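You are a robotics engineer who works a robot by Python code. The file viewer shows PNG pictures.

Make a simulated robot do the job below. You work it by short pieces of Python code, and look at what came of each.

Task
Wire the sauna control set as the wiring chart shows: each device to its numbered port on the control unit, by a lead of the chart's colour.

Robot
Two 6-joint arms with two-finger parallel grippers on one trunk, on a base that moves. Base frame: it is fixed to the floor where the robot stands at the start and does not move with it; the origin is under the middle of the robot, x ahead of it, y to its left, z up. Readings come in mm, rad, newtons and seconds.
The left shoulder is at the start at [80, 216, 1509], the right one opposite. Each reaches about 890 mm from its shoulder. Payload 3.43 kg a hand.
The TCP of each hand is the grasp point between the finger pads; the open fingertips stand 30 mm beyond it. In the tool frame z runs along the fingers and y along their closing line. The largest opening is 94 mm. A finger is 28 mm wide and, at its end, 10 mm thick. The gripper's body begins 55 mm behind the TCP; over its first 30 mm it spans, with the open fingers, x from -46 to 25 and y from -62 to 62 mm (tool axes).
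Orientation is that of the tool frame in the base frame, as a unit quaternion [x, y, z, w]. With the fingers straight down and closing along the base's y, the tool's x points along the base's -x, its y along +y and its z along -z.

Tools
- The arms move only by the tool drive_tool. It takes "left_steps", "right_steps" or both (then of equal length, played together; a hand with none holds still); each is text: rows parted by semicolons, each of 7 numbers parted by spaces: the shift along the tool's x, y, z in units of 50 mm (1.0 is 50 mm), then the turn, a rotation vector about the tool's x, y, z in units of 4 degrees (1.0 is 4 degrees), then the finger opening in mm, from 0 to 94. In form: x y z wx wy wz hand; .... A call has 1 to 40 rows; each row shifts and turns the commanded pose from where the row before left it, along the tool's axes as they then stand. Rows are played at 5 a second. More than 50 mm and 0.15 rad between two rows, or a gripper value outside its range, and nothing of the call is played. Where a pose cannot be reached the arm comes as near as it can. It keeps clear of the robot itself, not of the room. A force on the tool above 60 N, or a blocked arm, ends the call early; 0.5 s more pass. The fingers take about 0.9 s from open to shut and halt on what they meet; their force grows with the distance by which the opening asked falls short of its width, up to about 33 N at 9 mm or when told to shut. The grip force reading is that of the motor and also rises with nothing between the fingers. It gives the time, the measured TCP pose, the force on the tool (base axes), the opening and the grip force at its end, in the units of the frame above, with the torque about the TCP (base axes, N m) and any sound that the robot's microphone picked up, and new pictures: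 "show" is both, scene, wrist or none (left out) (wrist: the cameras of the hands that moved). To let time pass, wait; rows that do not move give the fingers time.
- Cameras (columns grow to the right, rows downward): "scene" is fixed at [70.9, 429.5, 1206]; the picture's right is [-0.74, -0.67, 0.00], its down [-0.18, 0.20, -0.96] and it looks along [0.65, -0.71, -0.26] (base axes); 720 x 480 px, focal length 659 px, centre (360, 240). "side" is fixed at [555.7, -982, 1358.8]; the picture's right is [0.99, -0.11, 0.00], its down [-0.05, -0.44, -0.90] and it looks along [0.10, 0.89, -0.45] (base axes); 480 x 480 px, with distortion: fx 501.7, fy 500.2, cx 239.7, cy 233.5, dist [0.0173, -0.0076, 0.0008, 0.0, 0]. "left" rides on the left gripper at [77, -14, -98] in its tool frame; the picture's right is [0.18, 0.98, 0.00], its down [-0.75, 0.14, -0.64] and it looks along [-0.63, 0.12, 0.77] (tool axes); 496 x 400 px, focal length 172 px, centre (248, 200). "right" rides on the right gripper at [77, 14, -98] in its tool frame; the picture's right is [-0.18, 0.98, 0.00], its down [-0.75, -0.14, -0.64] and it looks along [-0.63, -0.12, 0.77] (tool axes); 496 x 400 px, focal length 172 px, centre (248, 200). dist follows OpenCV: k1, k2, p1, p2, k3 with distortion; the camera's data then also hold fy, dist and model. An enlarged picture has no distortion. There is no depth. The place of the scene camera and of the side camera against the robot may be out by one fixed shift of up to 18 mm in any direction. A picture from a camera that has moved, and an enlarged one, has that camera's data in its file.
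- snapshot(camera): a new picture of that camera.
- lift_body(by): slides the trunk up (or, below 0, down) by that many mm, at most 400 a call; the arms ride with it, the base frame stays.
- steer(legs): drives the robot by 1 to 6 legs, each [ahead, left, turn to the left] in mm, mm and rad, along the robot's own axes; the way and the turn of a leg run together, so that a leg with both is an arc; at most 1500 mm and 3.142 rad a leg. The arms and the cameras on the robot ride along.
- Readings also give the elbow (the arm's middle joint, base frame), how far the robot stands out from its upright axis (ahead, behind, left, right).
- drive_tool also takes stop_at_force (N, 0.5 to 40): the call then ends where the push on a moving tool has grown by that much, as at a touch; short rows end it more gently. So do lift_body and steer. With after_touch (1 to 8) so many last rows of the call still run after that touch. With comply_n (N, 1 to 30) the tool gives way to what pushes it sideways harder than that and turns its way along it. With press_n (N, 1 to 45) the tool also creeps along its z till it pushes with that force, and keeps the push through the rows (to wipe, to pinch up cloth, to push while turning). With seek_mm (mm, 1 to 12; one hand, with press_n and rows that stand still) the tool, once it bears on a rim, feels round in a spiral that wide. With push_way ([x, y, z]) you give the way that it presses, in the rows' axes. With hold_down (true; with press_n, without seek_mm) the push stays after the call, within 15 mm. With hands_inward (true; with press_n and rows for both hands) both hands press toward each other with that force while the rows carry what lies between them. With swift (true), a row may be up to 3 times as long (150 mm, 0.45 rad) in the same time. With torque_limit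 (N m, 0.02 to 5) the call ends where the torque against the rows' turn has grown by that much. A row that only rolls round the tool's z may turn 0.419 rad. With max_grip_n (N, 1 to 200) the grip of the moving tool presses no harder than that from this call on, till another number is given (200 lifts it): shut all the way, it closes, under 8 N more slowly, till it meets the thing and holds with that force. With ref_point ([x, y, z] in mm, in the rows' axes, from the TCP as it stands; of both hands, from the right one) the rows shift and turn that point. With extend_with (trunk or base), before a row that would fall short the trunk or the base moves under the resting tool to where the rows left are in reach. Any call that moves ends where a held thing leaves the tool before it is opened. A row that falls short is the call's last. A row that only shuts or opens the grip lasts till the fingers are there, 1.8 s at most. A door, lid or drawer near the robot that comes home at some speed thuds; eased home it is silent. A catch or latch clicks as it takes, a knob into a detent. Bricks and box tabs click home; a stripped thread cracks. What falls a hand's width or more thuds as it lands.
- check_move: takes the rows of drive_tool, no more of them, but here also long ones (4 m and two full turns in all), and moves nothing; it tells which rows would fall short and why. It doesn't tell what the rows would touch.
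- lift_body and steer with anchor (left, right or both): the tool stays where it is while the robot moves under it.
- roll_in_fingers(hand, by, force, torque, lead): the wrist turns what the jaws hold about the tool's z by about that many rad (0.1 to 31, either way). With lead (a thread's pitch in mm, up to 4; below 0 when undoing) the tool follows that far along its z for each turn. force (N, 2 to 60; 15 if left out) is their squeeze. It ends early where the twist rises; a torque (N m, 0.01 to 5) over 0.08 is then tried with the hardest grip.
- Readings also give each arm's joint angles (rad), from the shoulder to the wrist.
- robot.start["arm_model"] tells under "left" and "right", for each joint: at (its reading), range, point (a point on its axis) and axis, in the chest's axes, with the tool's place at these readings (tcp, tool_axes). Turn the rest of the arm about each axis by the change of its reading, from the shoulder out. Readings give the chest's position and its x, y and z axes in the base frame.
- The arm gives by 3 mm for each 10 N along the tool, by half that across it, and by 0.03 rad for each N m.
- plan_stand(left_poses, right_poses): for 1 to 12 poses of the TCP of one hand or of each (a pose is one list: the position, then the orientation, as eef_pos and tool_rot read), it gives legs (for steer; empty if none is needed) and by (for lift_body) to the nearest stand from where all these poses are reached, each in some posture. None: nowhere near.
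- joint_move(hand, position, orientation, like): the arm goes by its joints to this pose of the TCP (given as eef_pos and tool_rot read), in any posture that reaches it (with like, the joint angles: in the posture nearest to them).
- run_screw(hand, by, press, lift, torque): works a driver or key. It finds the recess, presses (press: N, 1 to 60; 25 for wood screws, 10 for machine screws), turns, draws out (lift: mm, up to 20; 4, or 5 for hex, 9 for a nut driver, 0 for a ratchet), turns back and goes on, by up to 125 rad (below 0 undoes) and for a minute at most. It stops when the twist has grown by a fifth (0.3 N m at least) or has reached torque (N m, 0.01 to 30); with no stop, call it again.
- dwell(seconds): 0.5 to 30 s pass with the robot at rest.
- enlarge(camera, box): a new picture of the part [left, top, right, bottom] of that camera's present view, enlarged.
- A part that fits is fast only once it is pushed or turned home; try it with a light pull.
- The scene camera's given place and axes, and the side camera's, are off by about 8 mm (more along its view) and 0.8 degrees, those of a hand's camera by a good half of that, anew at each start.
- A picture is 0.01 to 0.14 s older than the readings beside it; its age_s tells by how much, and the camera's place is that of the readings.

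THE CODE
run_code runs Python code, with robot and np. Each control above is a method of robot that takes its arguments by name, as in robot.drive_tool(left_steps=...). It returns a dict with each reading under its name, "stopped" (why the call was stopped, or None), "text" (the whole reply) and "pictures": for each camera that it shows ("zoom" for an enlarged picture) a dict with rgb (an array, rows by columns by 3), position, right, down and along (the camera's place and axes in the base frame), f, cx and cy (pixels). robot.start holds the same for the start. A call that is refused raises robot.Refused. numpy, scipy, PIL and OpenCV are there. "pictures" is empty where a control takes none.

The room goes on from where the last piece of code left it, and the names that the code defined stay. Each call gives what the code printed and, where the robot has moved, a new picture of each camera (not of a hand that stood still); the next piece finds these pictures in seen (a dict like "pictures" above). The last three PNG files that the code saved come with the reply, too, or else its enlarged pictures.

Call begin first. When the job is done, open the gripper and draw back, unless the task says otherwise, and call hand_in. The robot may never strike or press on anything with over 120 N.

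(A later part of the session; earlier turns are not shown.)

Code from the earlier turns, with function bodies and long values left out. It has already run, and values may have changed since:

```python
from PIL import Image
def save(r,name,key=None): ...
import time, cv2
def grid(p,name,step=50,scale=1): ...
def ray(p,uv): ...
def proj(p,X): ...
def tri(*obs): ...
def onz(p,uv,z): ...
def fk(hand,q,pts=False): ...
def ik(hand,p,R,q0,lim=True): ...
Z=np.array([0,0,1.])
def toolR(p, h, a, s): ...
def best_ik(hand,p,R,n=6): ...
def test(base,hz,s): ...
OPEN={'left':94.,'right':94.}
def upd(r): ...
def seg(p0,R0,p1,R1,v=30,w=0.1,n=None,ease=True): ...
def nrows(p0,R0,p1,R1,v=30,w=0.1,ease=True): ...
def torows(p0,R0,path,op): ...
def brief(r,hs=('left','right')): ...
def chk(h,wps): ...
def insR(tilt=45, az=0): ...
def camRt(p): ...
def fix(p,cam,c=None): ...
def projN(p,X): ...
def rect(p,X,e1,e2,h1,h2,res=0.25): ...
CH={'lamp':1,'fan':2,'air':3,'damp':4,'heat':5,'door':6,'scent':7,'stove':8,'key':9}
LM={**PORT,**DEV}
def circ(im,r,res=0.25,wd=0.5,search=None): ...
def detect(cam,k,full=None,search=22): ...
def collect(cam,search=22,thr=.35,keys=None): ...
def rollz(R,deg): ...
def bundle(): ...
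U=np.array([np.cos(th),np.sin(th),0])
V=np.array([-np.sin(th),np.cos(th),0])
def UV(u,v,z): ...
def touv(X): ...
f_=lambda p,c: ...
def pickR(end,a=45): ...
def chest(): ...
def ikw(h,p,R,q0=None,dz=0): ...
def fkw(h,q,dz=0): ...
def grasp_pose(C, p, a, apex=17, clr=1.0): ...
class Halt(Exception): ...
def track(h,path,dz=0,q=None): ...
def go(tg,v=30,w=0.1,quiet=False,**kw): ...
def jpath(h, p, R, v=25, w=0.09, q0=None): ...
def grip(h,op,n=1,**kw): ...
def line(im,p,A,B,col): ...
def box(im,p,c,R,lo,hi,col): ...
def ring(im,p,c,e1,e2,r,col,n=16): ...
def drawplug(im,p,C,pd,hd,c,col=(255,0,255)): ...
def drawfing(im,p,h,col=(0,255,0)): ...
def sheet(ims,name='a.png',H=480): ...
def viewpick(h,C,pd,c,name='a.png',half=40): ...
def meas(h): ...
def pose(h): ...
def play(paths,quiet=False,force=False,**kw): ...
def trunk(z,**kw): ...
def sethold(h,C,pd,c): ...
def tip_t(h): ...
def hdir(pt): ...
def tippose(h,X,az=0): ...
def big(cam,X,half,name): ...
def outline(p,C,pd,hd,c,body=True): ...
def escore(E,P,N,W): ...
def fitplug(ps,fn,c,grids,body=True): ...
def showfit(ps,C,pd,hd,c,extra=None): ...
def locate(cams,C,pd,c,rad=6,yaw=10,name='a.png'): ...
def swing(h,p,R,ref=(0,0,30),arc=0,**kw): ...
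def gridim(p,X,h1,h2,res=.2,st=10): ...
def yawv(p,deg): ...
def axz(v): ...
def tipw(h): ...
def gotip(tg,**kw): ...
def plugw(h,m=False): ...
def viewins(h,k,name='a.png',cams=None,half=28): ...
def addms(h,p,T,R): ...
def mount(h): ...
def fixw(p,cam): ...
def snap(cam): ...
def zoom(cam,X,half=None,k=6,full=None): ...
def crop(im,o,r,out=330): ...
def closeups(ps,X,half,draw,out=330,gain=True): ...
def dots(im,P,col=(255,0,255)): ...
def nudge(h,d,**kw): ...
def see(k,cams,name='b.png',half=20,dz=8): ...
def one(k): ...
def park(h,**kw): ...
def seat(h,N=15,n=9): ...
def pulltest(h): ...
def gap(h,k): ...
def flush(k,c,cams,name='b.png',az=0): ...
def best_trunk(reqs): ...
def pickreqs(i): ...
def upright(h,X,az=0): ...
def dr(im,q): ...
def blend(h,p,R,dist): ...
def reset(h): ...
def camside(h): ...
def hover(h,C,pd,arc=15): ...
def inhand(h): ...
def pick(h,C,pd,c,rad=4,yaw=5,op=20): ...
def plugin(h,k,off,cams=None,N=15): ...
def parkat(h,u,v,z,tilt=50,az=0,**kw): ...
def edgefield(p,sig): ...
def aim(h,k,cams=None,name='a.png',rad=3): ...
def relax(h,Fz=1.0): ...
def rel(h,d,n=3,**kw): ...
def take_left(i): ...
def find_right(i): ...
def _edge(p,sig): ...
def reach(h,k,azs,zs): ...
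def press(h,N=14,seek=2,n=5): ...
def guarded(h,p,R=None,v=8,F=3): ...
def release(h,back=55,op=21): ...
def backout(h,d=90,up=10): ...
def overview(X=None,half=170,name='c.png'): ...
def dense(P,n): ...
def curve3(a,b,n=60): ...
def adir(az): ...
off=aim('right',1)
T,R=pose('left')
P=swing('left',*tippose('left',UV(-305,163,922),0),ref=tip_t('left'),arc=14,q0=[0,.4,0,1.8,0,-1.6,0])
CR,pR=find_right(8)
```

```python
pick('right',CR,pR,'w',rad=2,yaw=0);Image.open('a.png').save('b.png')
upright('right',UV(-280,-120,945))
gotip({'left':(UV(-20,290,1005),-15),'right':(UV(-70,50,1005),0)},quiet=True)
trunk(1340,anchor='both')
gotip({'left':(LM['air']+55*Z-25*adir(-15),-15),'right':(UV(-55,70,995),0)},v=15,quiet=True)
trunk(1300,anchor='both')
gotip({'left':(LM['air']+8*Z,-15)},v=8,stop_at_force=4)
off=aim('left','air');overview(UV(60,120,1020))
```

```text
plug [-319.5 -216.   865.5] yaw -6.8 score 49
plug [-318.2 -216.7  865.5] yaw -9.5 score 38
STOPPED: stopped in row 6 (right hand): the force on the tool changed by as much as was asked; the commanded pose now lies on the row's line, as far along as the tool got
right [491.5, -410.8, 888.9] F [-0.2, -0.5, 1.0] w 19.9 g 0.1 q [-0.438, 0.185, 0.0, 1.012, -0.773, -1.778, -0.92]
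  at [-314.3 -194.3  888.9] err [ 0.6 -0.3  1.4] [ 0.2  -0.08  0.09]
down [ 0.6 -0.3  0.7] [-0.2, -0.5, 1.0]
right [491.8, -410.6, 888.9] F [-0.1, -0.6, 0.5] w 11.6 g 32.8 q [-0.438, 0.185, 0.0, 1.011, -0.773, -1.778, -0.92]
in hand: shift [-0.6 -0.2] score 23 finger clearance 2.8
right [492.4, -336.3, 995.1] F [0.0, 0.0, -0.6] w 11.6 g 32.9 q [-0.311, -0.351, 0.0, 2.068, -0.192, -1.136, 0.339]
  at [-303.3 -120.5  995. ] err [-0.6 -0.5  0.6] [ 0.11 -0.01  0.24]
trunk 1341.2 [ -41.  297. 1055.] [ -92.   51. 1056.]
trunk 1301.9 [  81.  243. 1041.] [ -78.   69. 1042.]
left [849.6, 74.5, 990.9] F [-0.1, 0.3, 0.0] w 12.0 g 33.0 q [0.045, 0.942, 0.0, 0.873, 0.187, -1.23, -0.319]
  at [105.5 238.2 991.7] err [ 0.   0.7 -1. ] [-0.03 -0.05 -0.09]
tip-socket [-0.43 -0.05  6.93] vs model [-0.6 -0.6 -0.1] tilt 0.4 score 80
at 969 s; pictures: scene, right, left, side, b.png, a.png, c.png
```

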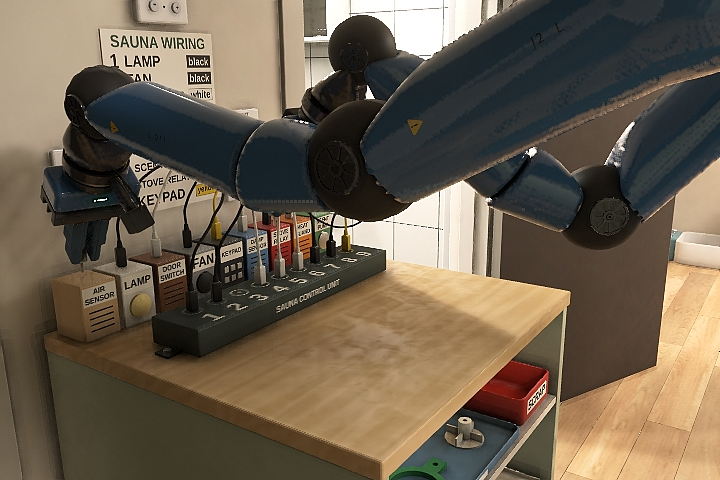

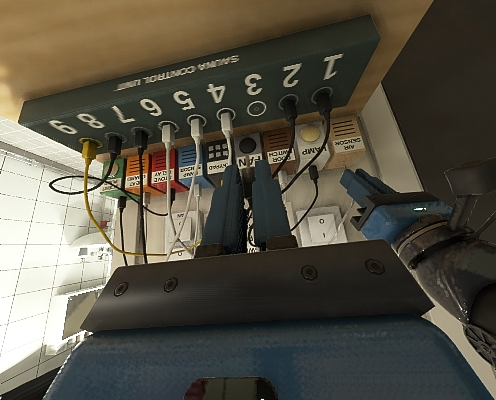

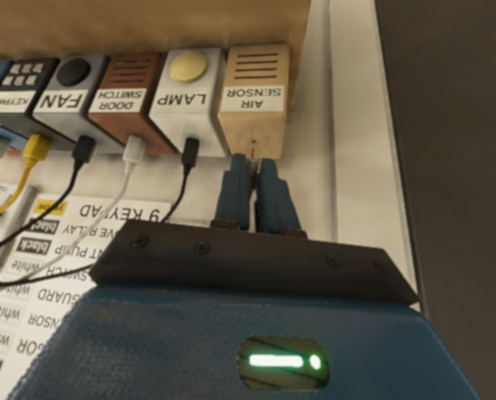

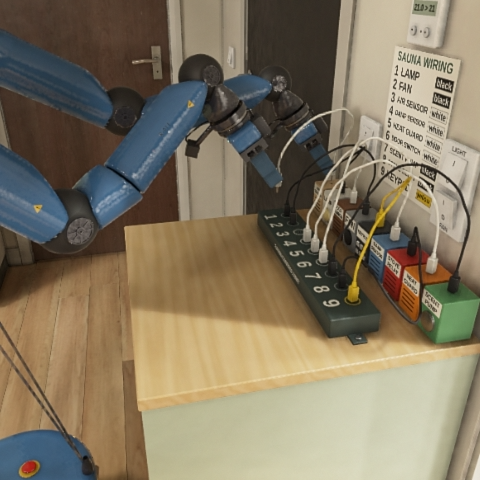

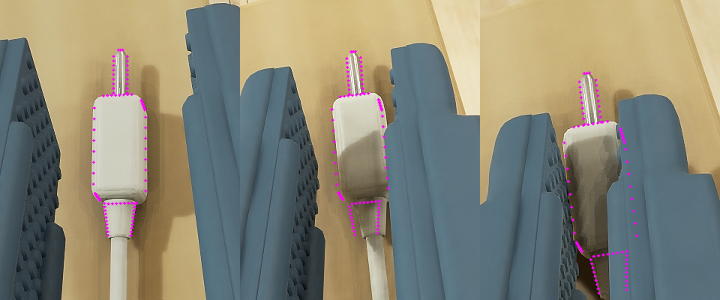

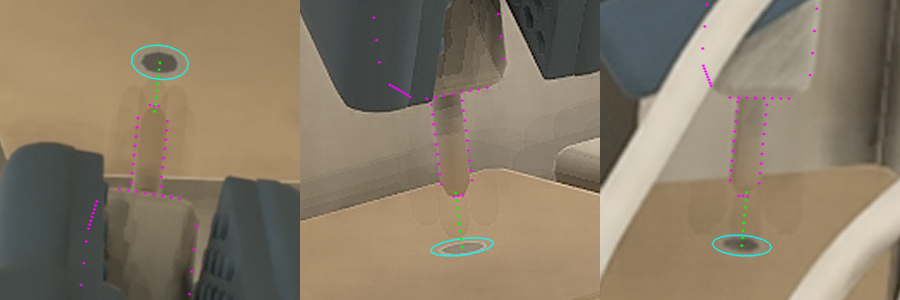

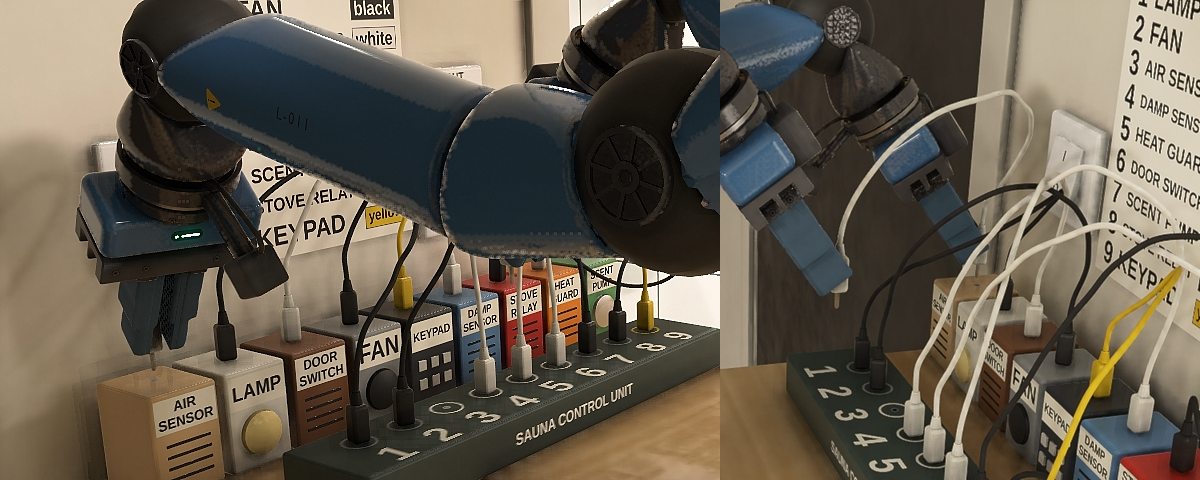

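```python
plugin('left','air',off)
release('left');flush('air','w',('left','scene','side'),az=-15)
backout('left',100,10);parkat('left',-60,400,1070,tilt=55,az=10)
gotip({'right':(LM[3]+25*Z-40*U,0)},v=12,stop_at_force=3,quiet=True)
gotip({'right':(LM[3]+8*Z,0)},v=8,stop_at_force=3)
off=aim('right',3);overview(UV(60,100,1020))
```

```text
['the left tool went since the first touch: [0.5, 1.0, -5.1]', 'heard: snap', 'stopped in row 5 (left hand): it sank and bears again, or is held from two sides; the commanded pose is now the measured one']
 moved [  0.1   0.8 -20.7] rot [-0.7 -0.2 -1.1] F [-2.1, -1.2, 1.8]
 seat [ 0.2 -0.4 -1.4] [-6.9, -0.1, 15.3]
depth 15.1 of 14.0
 F [1.0, -1.4, 4.6] F [0.9, -0.6, -3.2]depth after pull 14.8
 F [-0.7, -1.0, 1.9]left [849.2, 74.3, 968.7] F [0.1, -0.1, 0.2] w 20.6 g 0.0 q [0.052, 0.935, 0.0, 0.812, 0.216, -1.164, -0.356]
right [743.1, -95.4, 952.0] F [1.2, 0.5, -0.6] w 11.6 g 32.9 q [-0.503, 0.691, 0.0, 1.227, -0.284, -1.377, 0.478]
  at [-22.7  84.2 952.4] err [-0.   0.3 -0.3] [ 0.01 -0.01  0.11]
tip-socket [-0.17  0.28  7.12] vs model [-0.2 -0.1 -0.6] tilt 1.7 score 81
at 1007 s; pictures: scene, right, left, side, b.png, a.png, c.png
```

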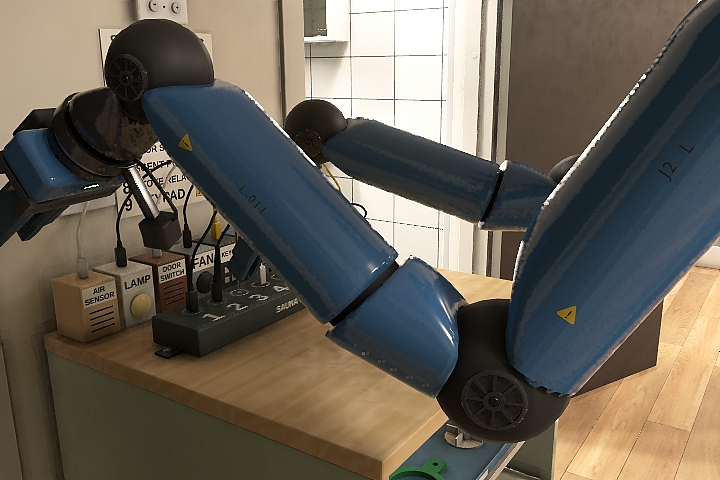

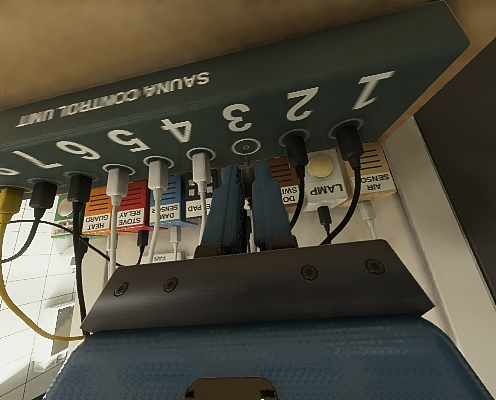

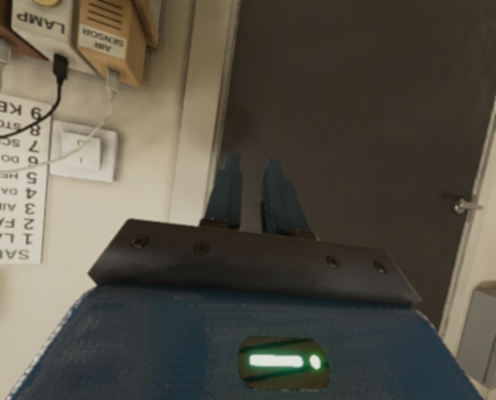

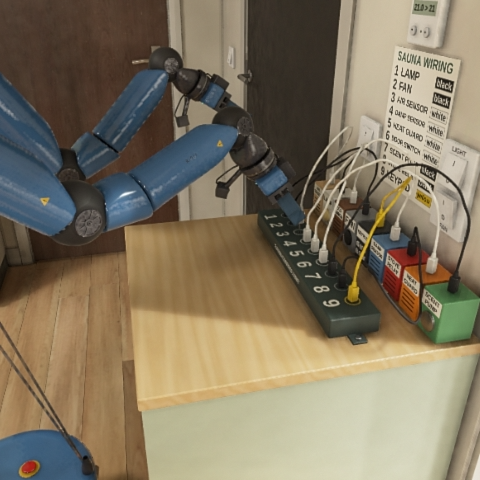

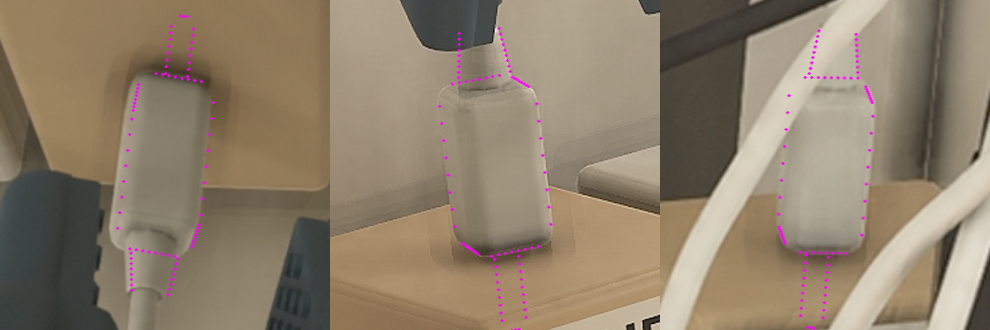

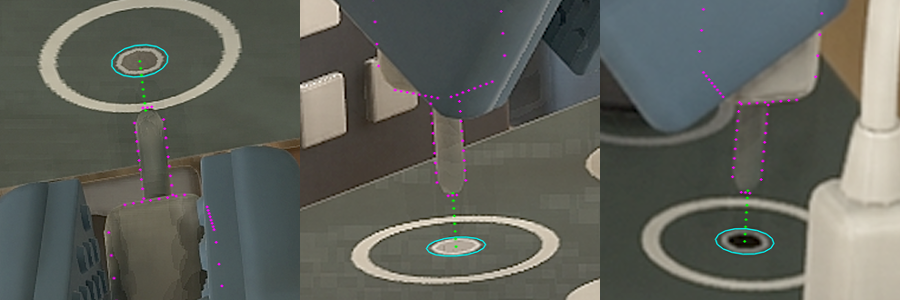

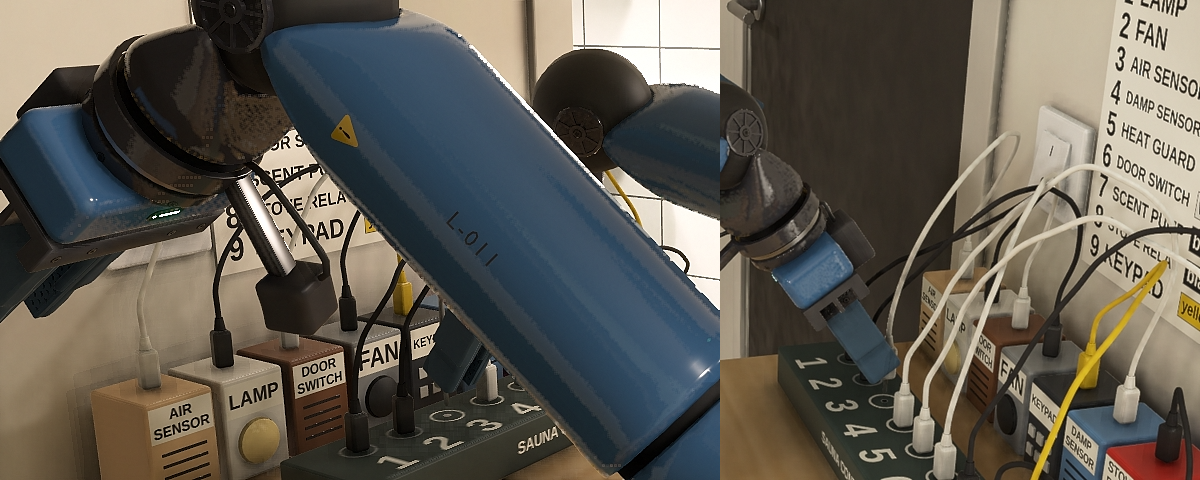

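```python
plugin('right',3,off)
release('right');backout('right',50,0)
trunk(1390,anchor='both')
parkat('right',-220,-260,1000);parkat('left',-220,240,1000)
trunk(1507)
OPEN['left']=OPEN['right']=94
r=upd(robot.drive_tool(left_steps='0 0 0 0 0 0 94',right_steps='0 0 0 0 0 0 94'));brief(r)
r=upd(robot.dwell(seconds=5));brief(r,())
def seated(cam,keys):
    ims=[]
    for k in keys:
        S=LM[k];C=S+14*Z;p=zoom(cam,C,half=36)
        def dr(im,q):
            line(im,q,S+35*Z-6*q['right'],S+35*Z+6*q['right'],(255,0,255));line(im,q,S-2*q['right'],S+2*q['right'],(0,255,255));cv2.putText(im,str(k),(3,14),0,.5,(255,0,0),1)
        ims+=closeups([p],C,27,dr,out=170)
    return np.hstack(ims)
Image.fromarray(np.vstack([seated(c,ks) for ks in (list(range(1,10)),list(CH)) for c in('scene','side')])).save('b.png')
overview(UV(60,0,990),half=200)
```

```text
['the right tool went since the first touch: [-0.1, 0.0, -4.9]', 'heard: snap', 'stopped in row 5 (right hand): it sank and bears again, or is held from two sides; the commanded pose is now the measured one']
 moved [ -0.    0.3 -20.7] rot [ 0.1 -0.7  0.1] F [0.6, -0.2, 1.7]
 seat [-0.2 -0.8 -2. ] [-0.4, -2.8, 16.0]
depth 15.6 of 14.0
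 F [-0.1, 0.0, 2.9] F [-0.5, -0.2, -1.5] F [-2.7, 0.2, -3.9]depth after pull 15.2
 F [-0.2, 0.5, -2.0] F [1.0, 1.0, 2.4]right [742.5, -97.3, 928.2] F [0.6, -0.3, 1.6] w 20.8 g 0.1 q [-0.506, 0.66, 0.0, 1.201, -0.3, -1.306, 0.504]
trunk 1388.2 [ -60.  400. 1070.] [-106.   83.  971.]
trunk 1506.6 [-221.  240. 1119.] [-220. -261. 1122.]
left [527.4, 32.4, 1119.2] F [-0.1, 0.4, -0.1] w 93.6 g 0.2 q [-0.003, -0.206, 0.0, 2.232, -0.003, -1.155, 0.002]
right [594.1, -462.7, 1120.1] F [0.3, -0.8, -0.4] w 94.0 g 0.0 q [0.253, -0.183, 0.0, 2.218, 0.204, -1.185, -0.239]
at 1057 s; pictures: scene, right, left, side, b.png, c.png
```

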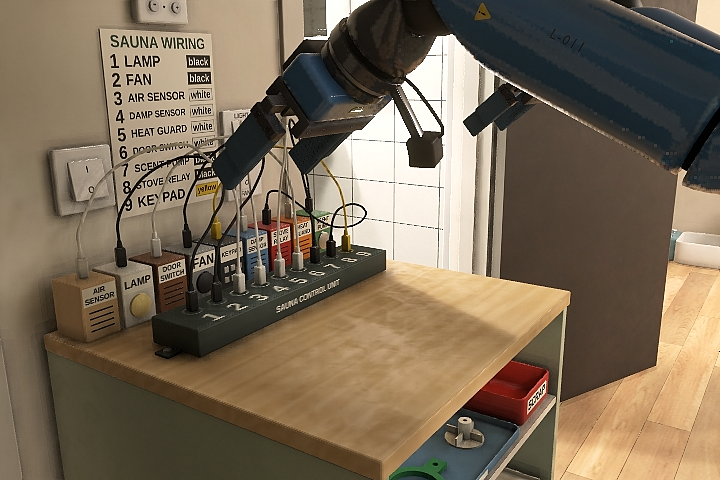

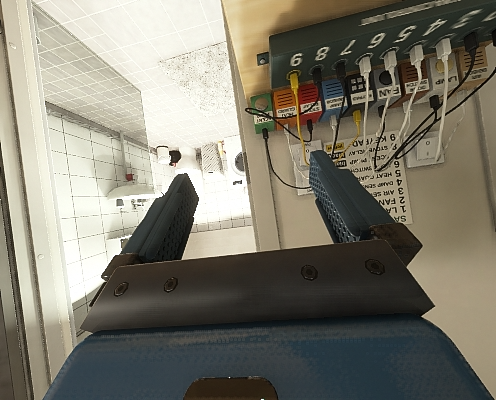

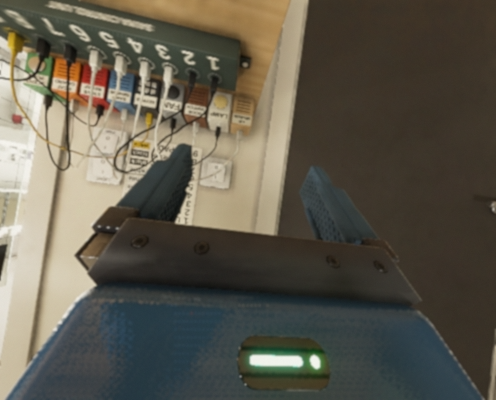

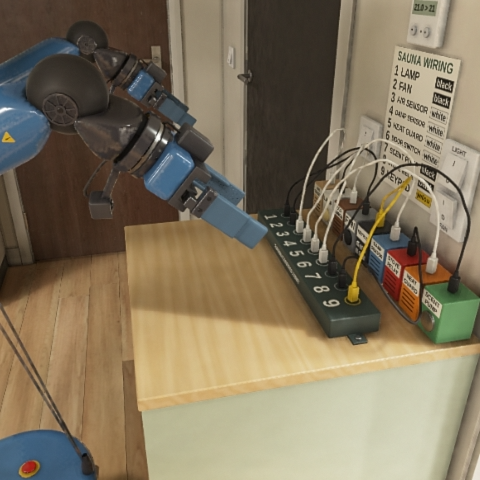

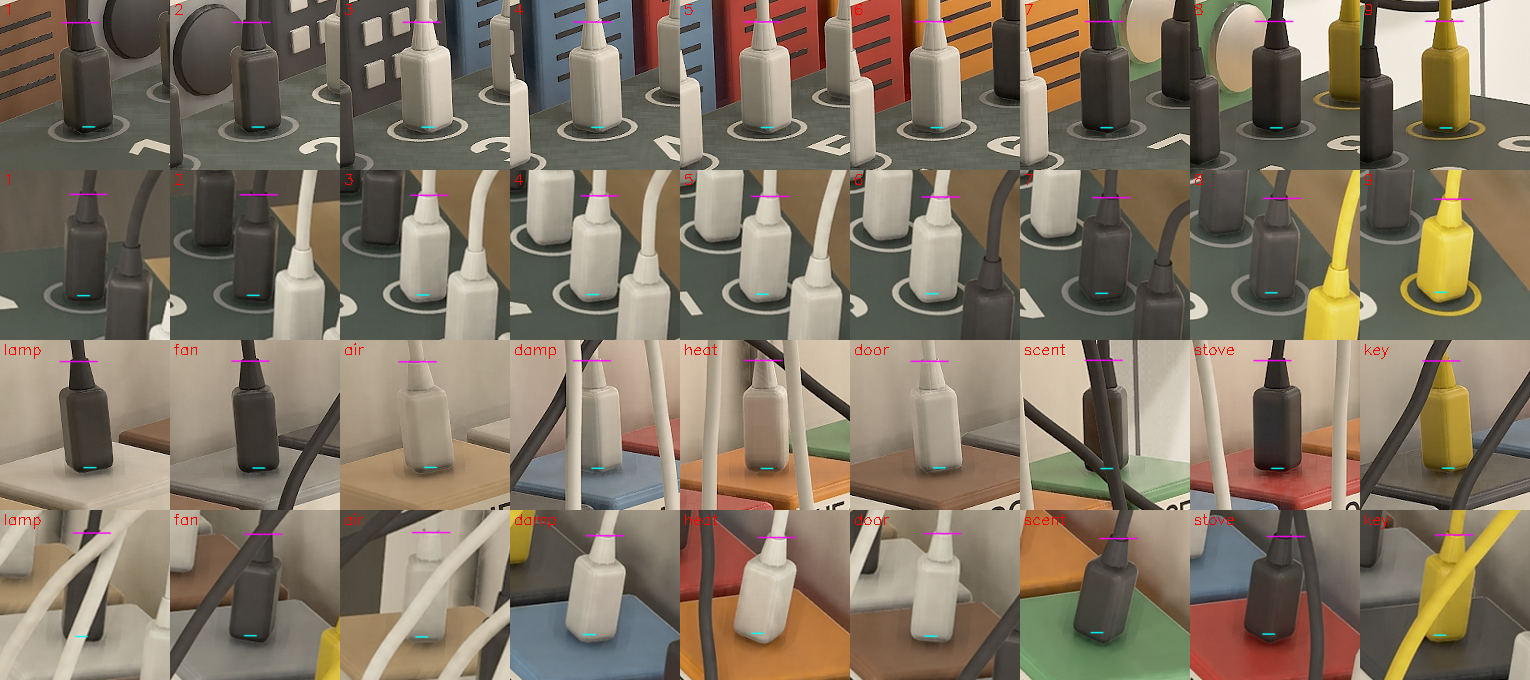

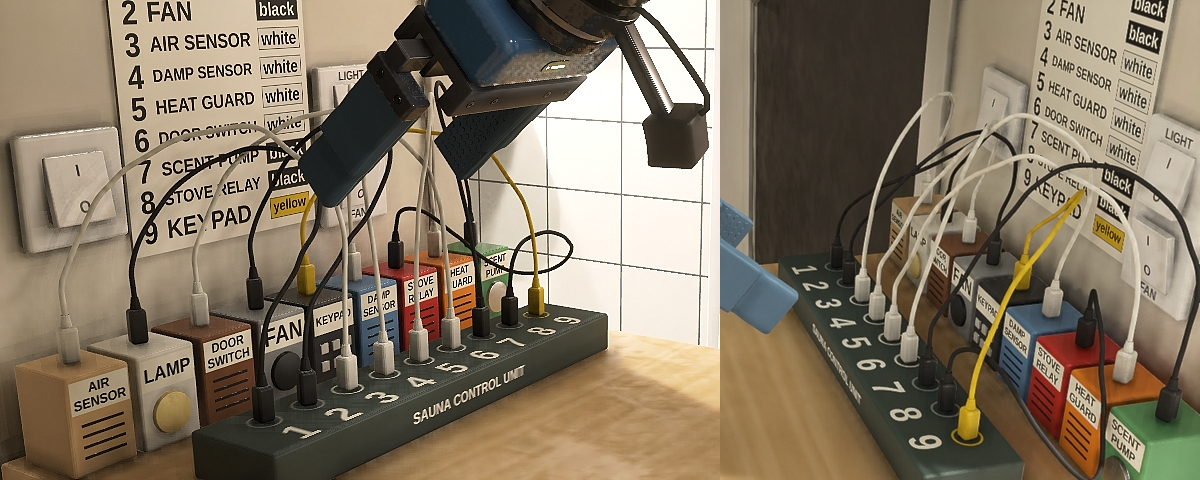

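```python
go({'left':(pose('left')[0]+70*Z-20*U,None)},quiet=True)
now=robot.snapshot(camera='scene')['pictures']['scene']['rgb'];old=robot.start['pictures']['scene']['rgb']
cr=lambda im:cv2.resize(im[90:370,40:400],None,fx=2,fy=2,interpolation=cv2.INTER_CUBIC)
sheet([cr(old),cr(now)],'a.png',560)
p=robot.enlarge(camera='side',box=[360,30,480,250])['pictures']['zoom']
sheet([a_ for a_ in (p['rgb'],)],'b.png',480)
```

```text
at 1058 s; pictures: scene, left, side, a.png, b.png
```

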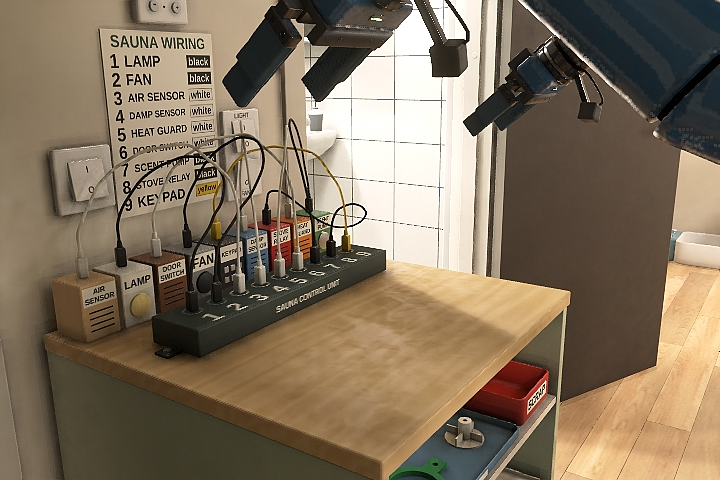

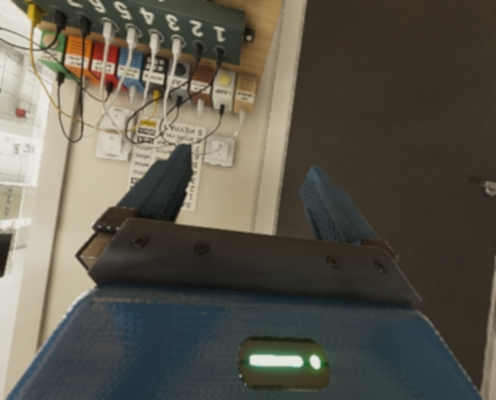

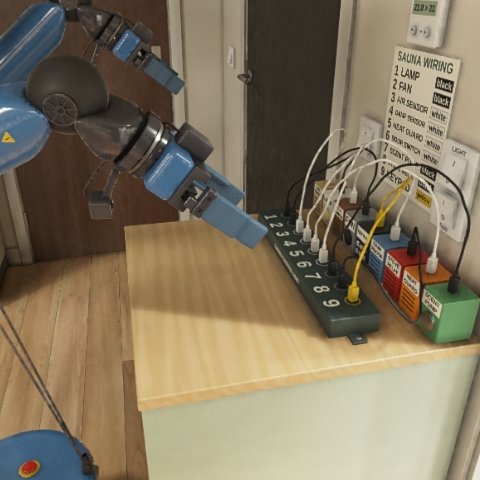

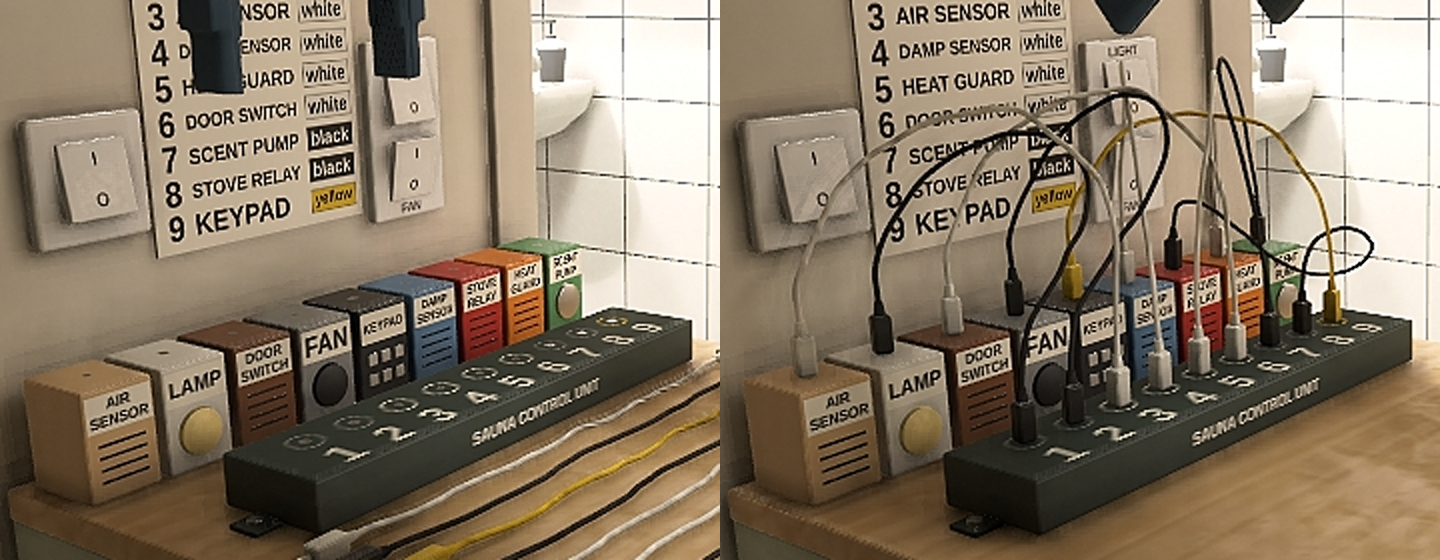

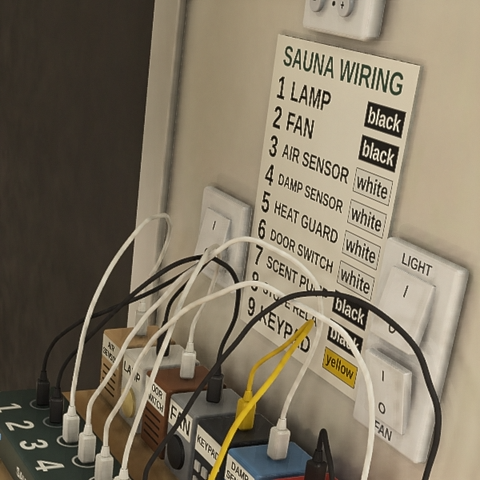

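Request:
hand_in()

```text
Handed in.
```

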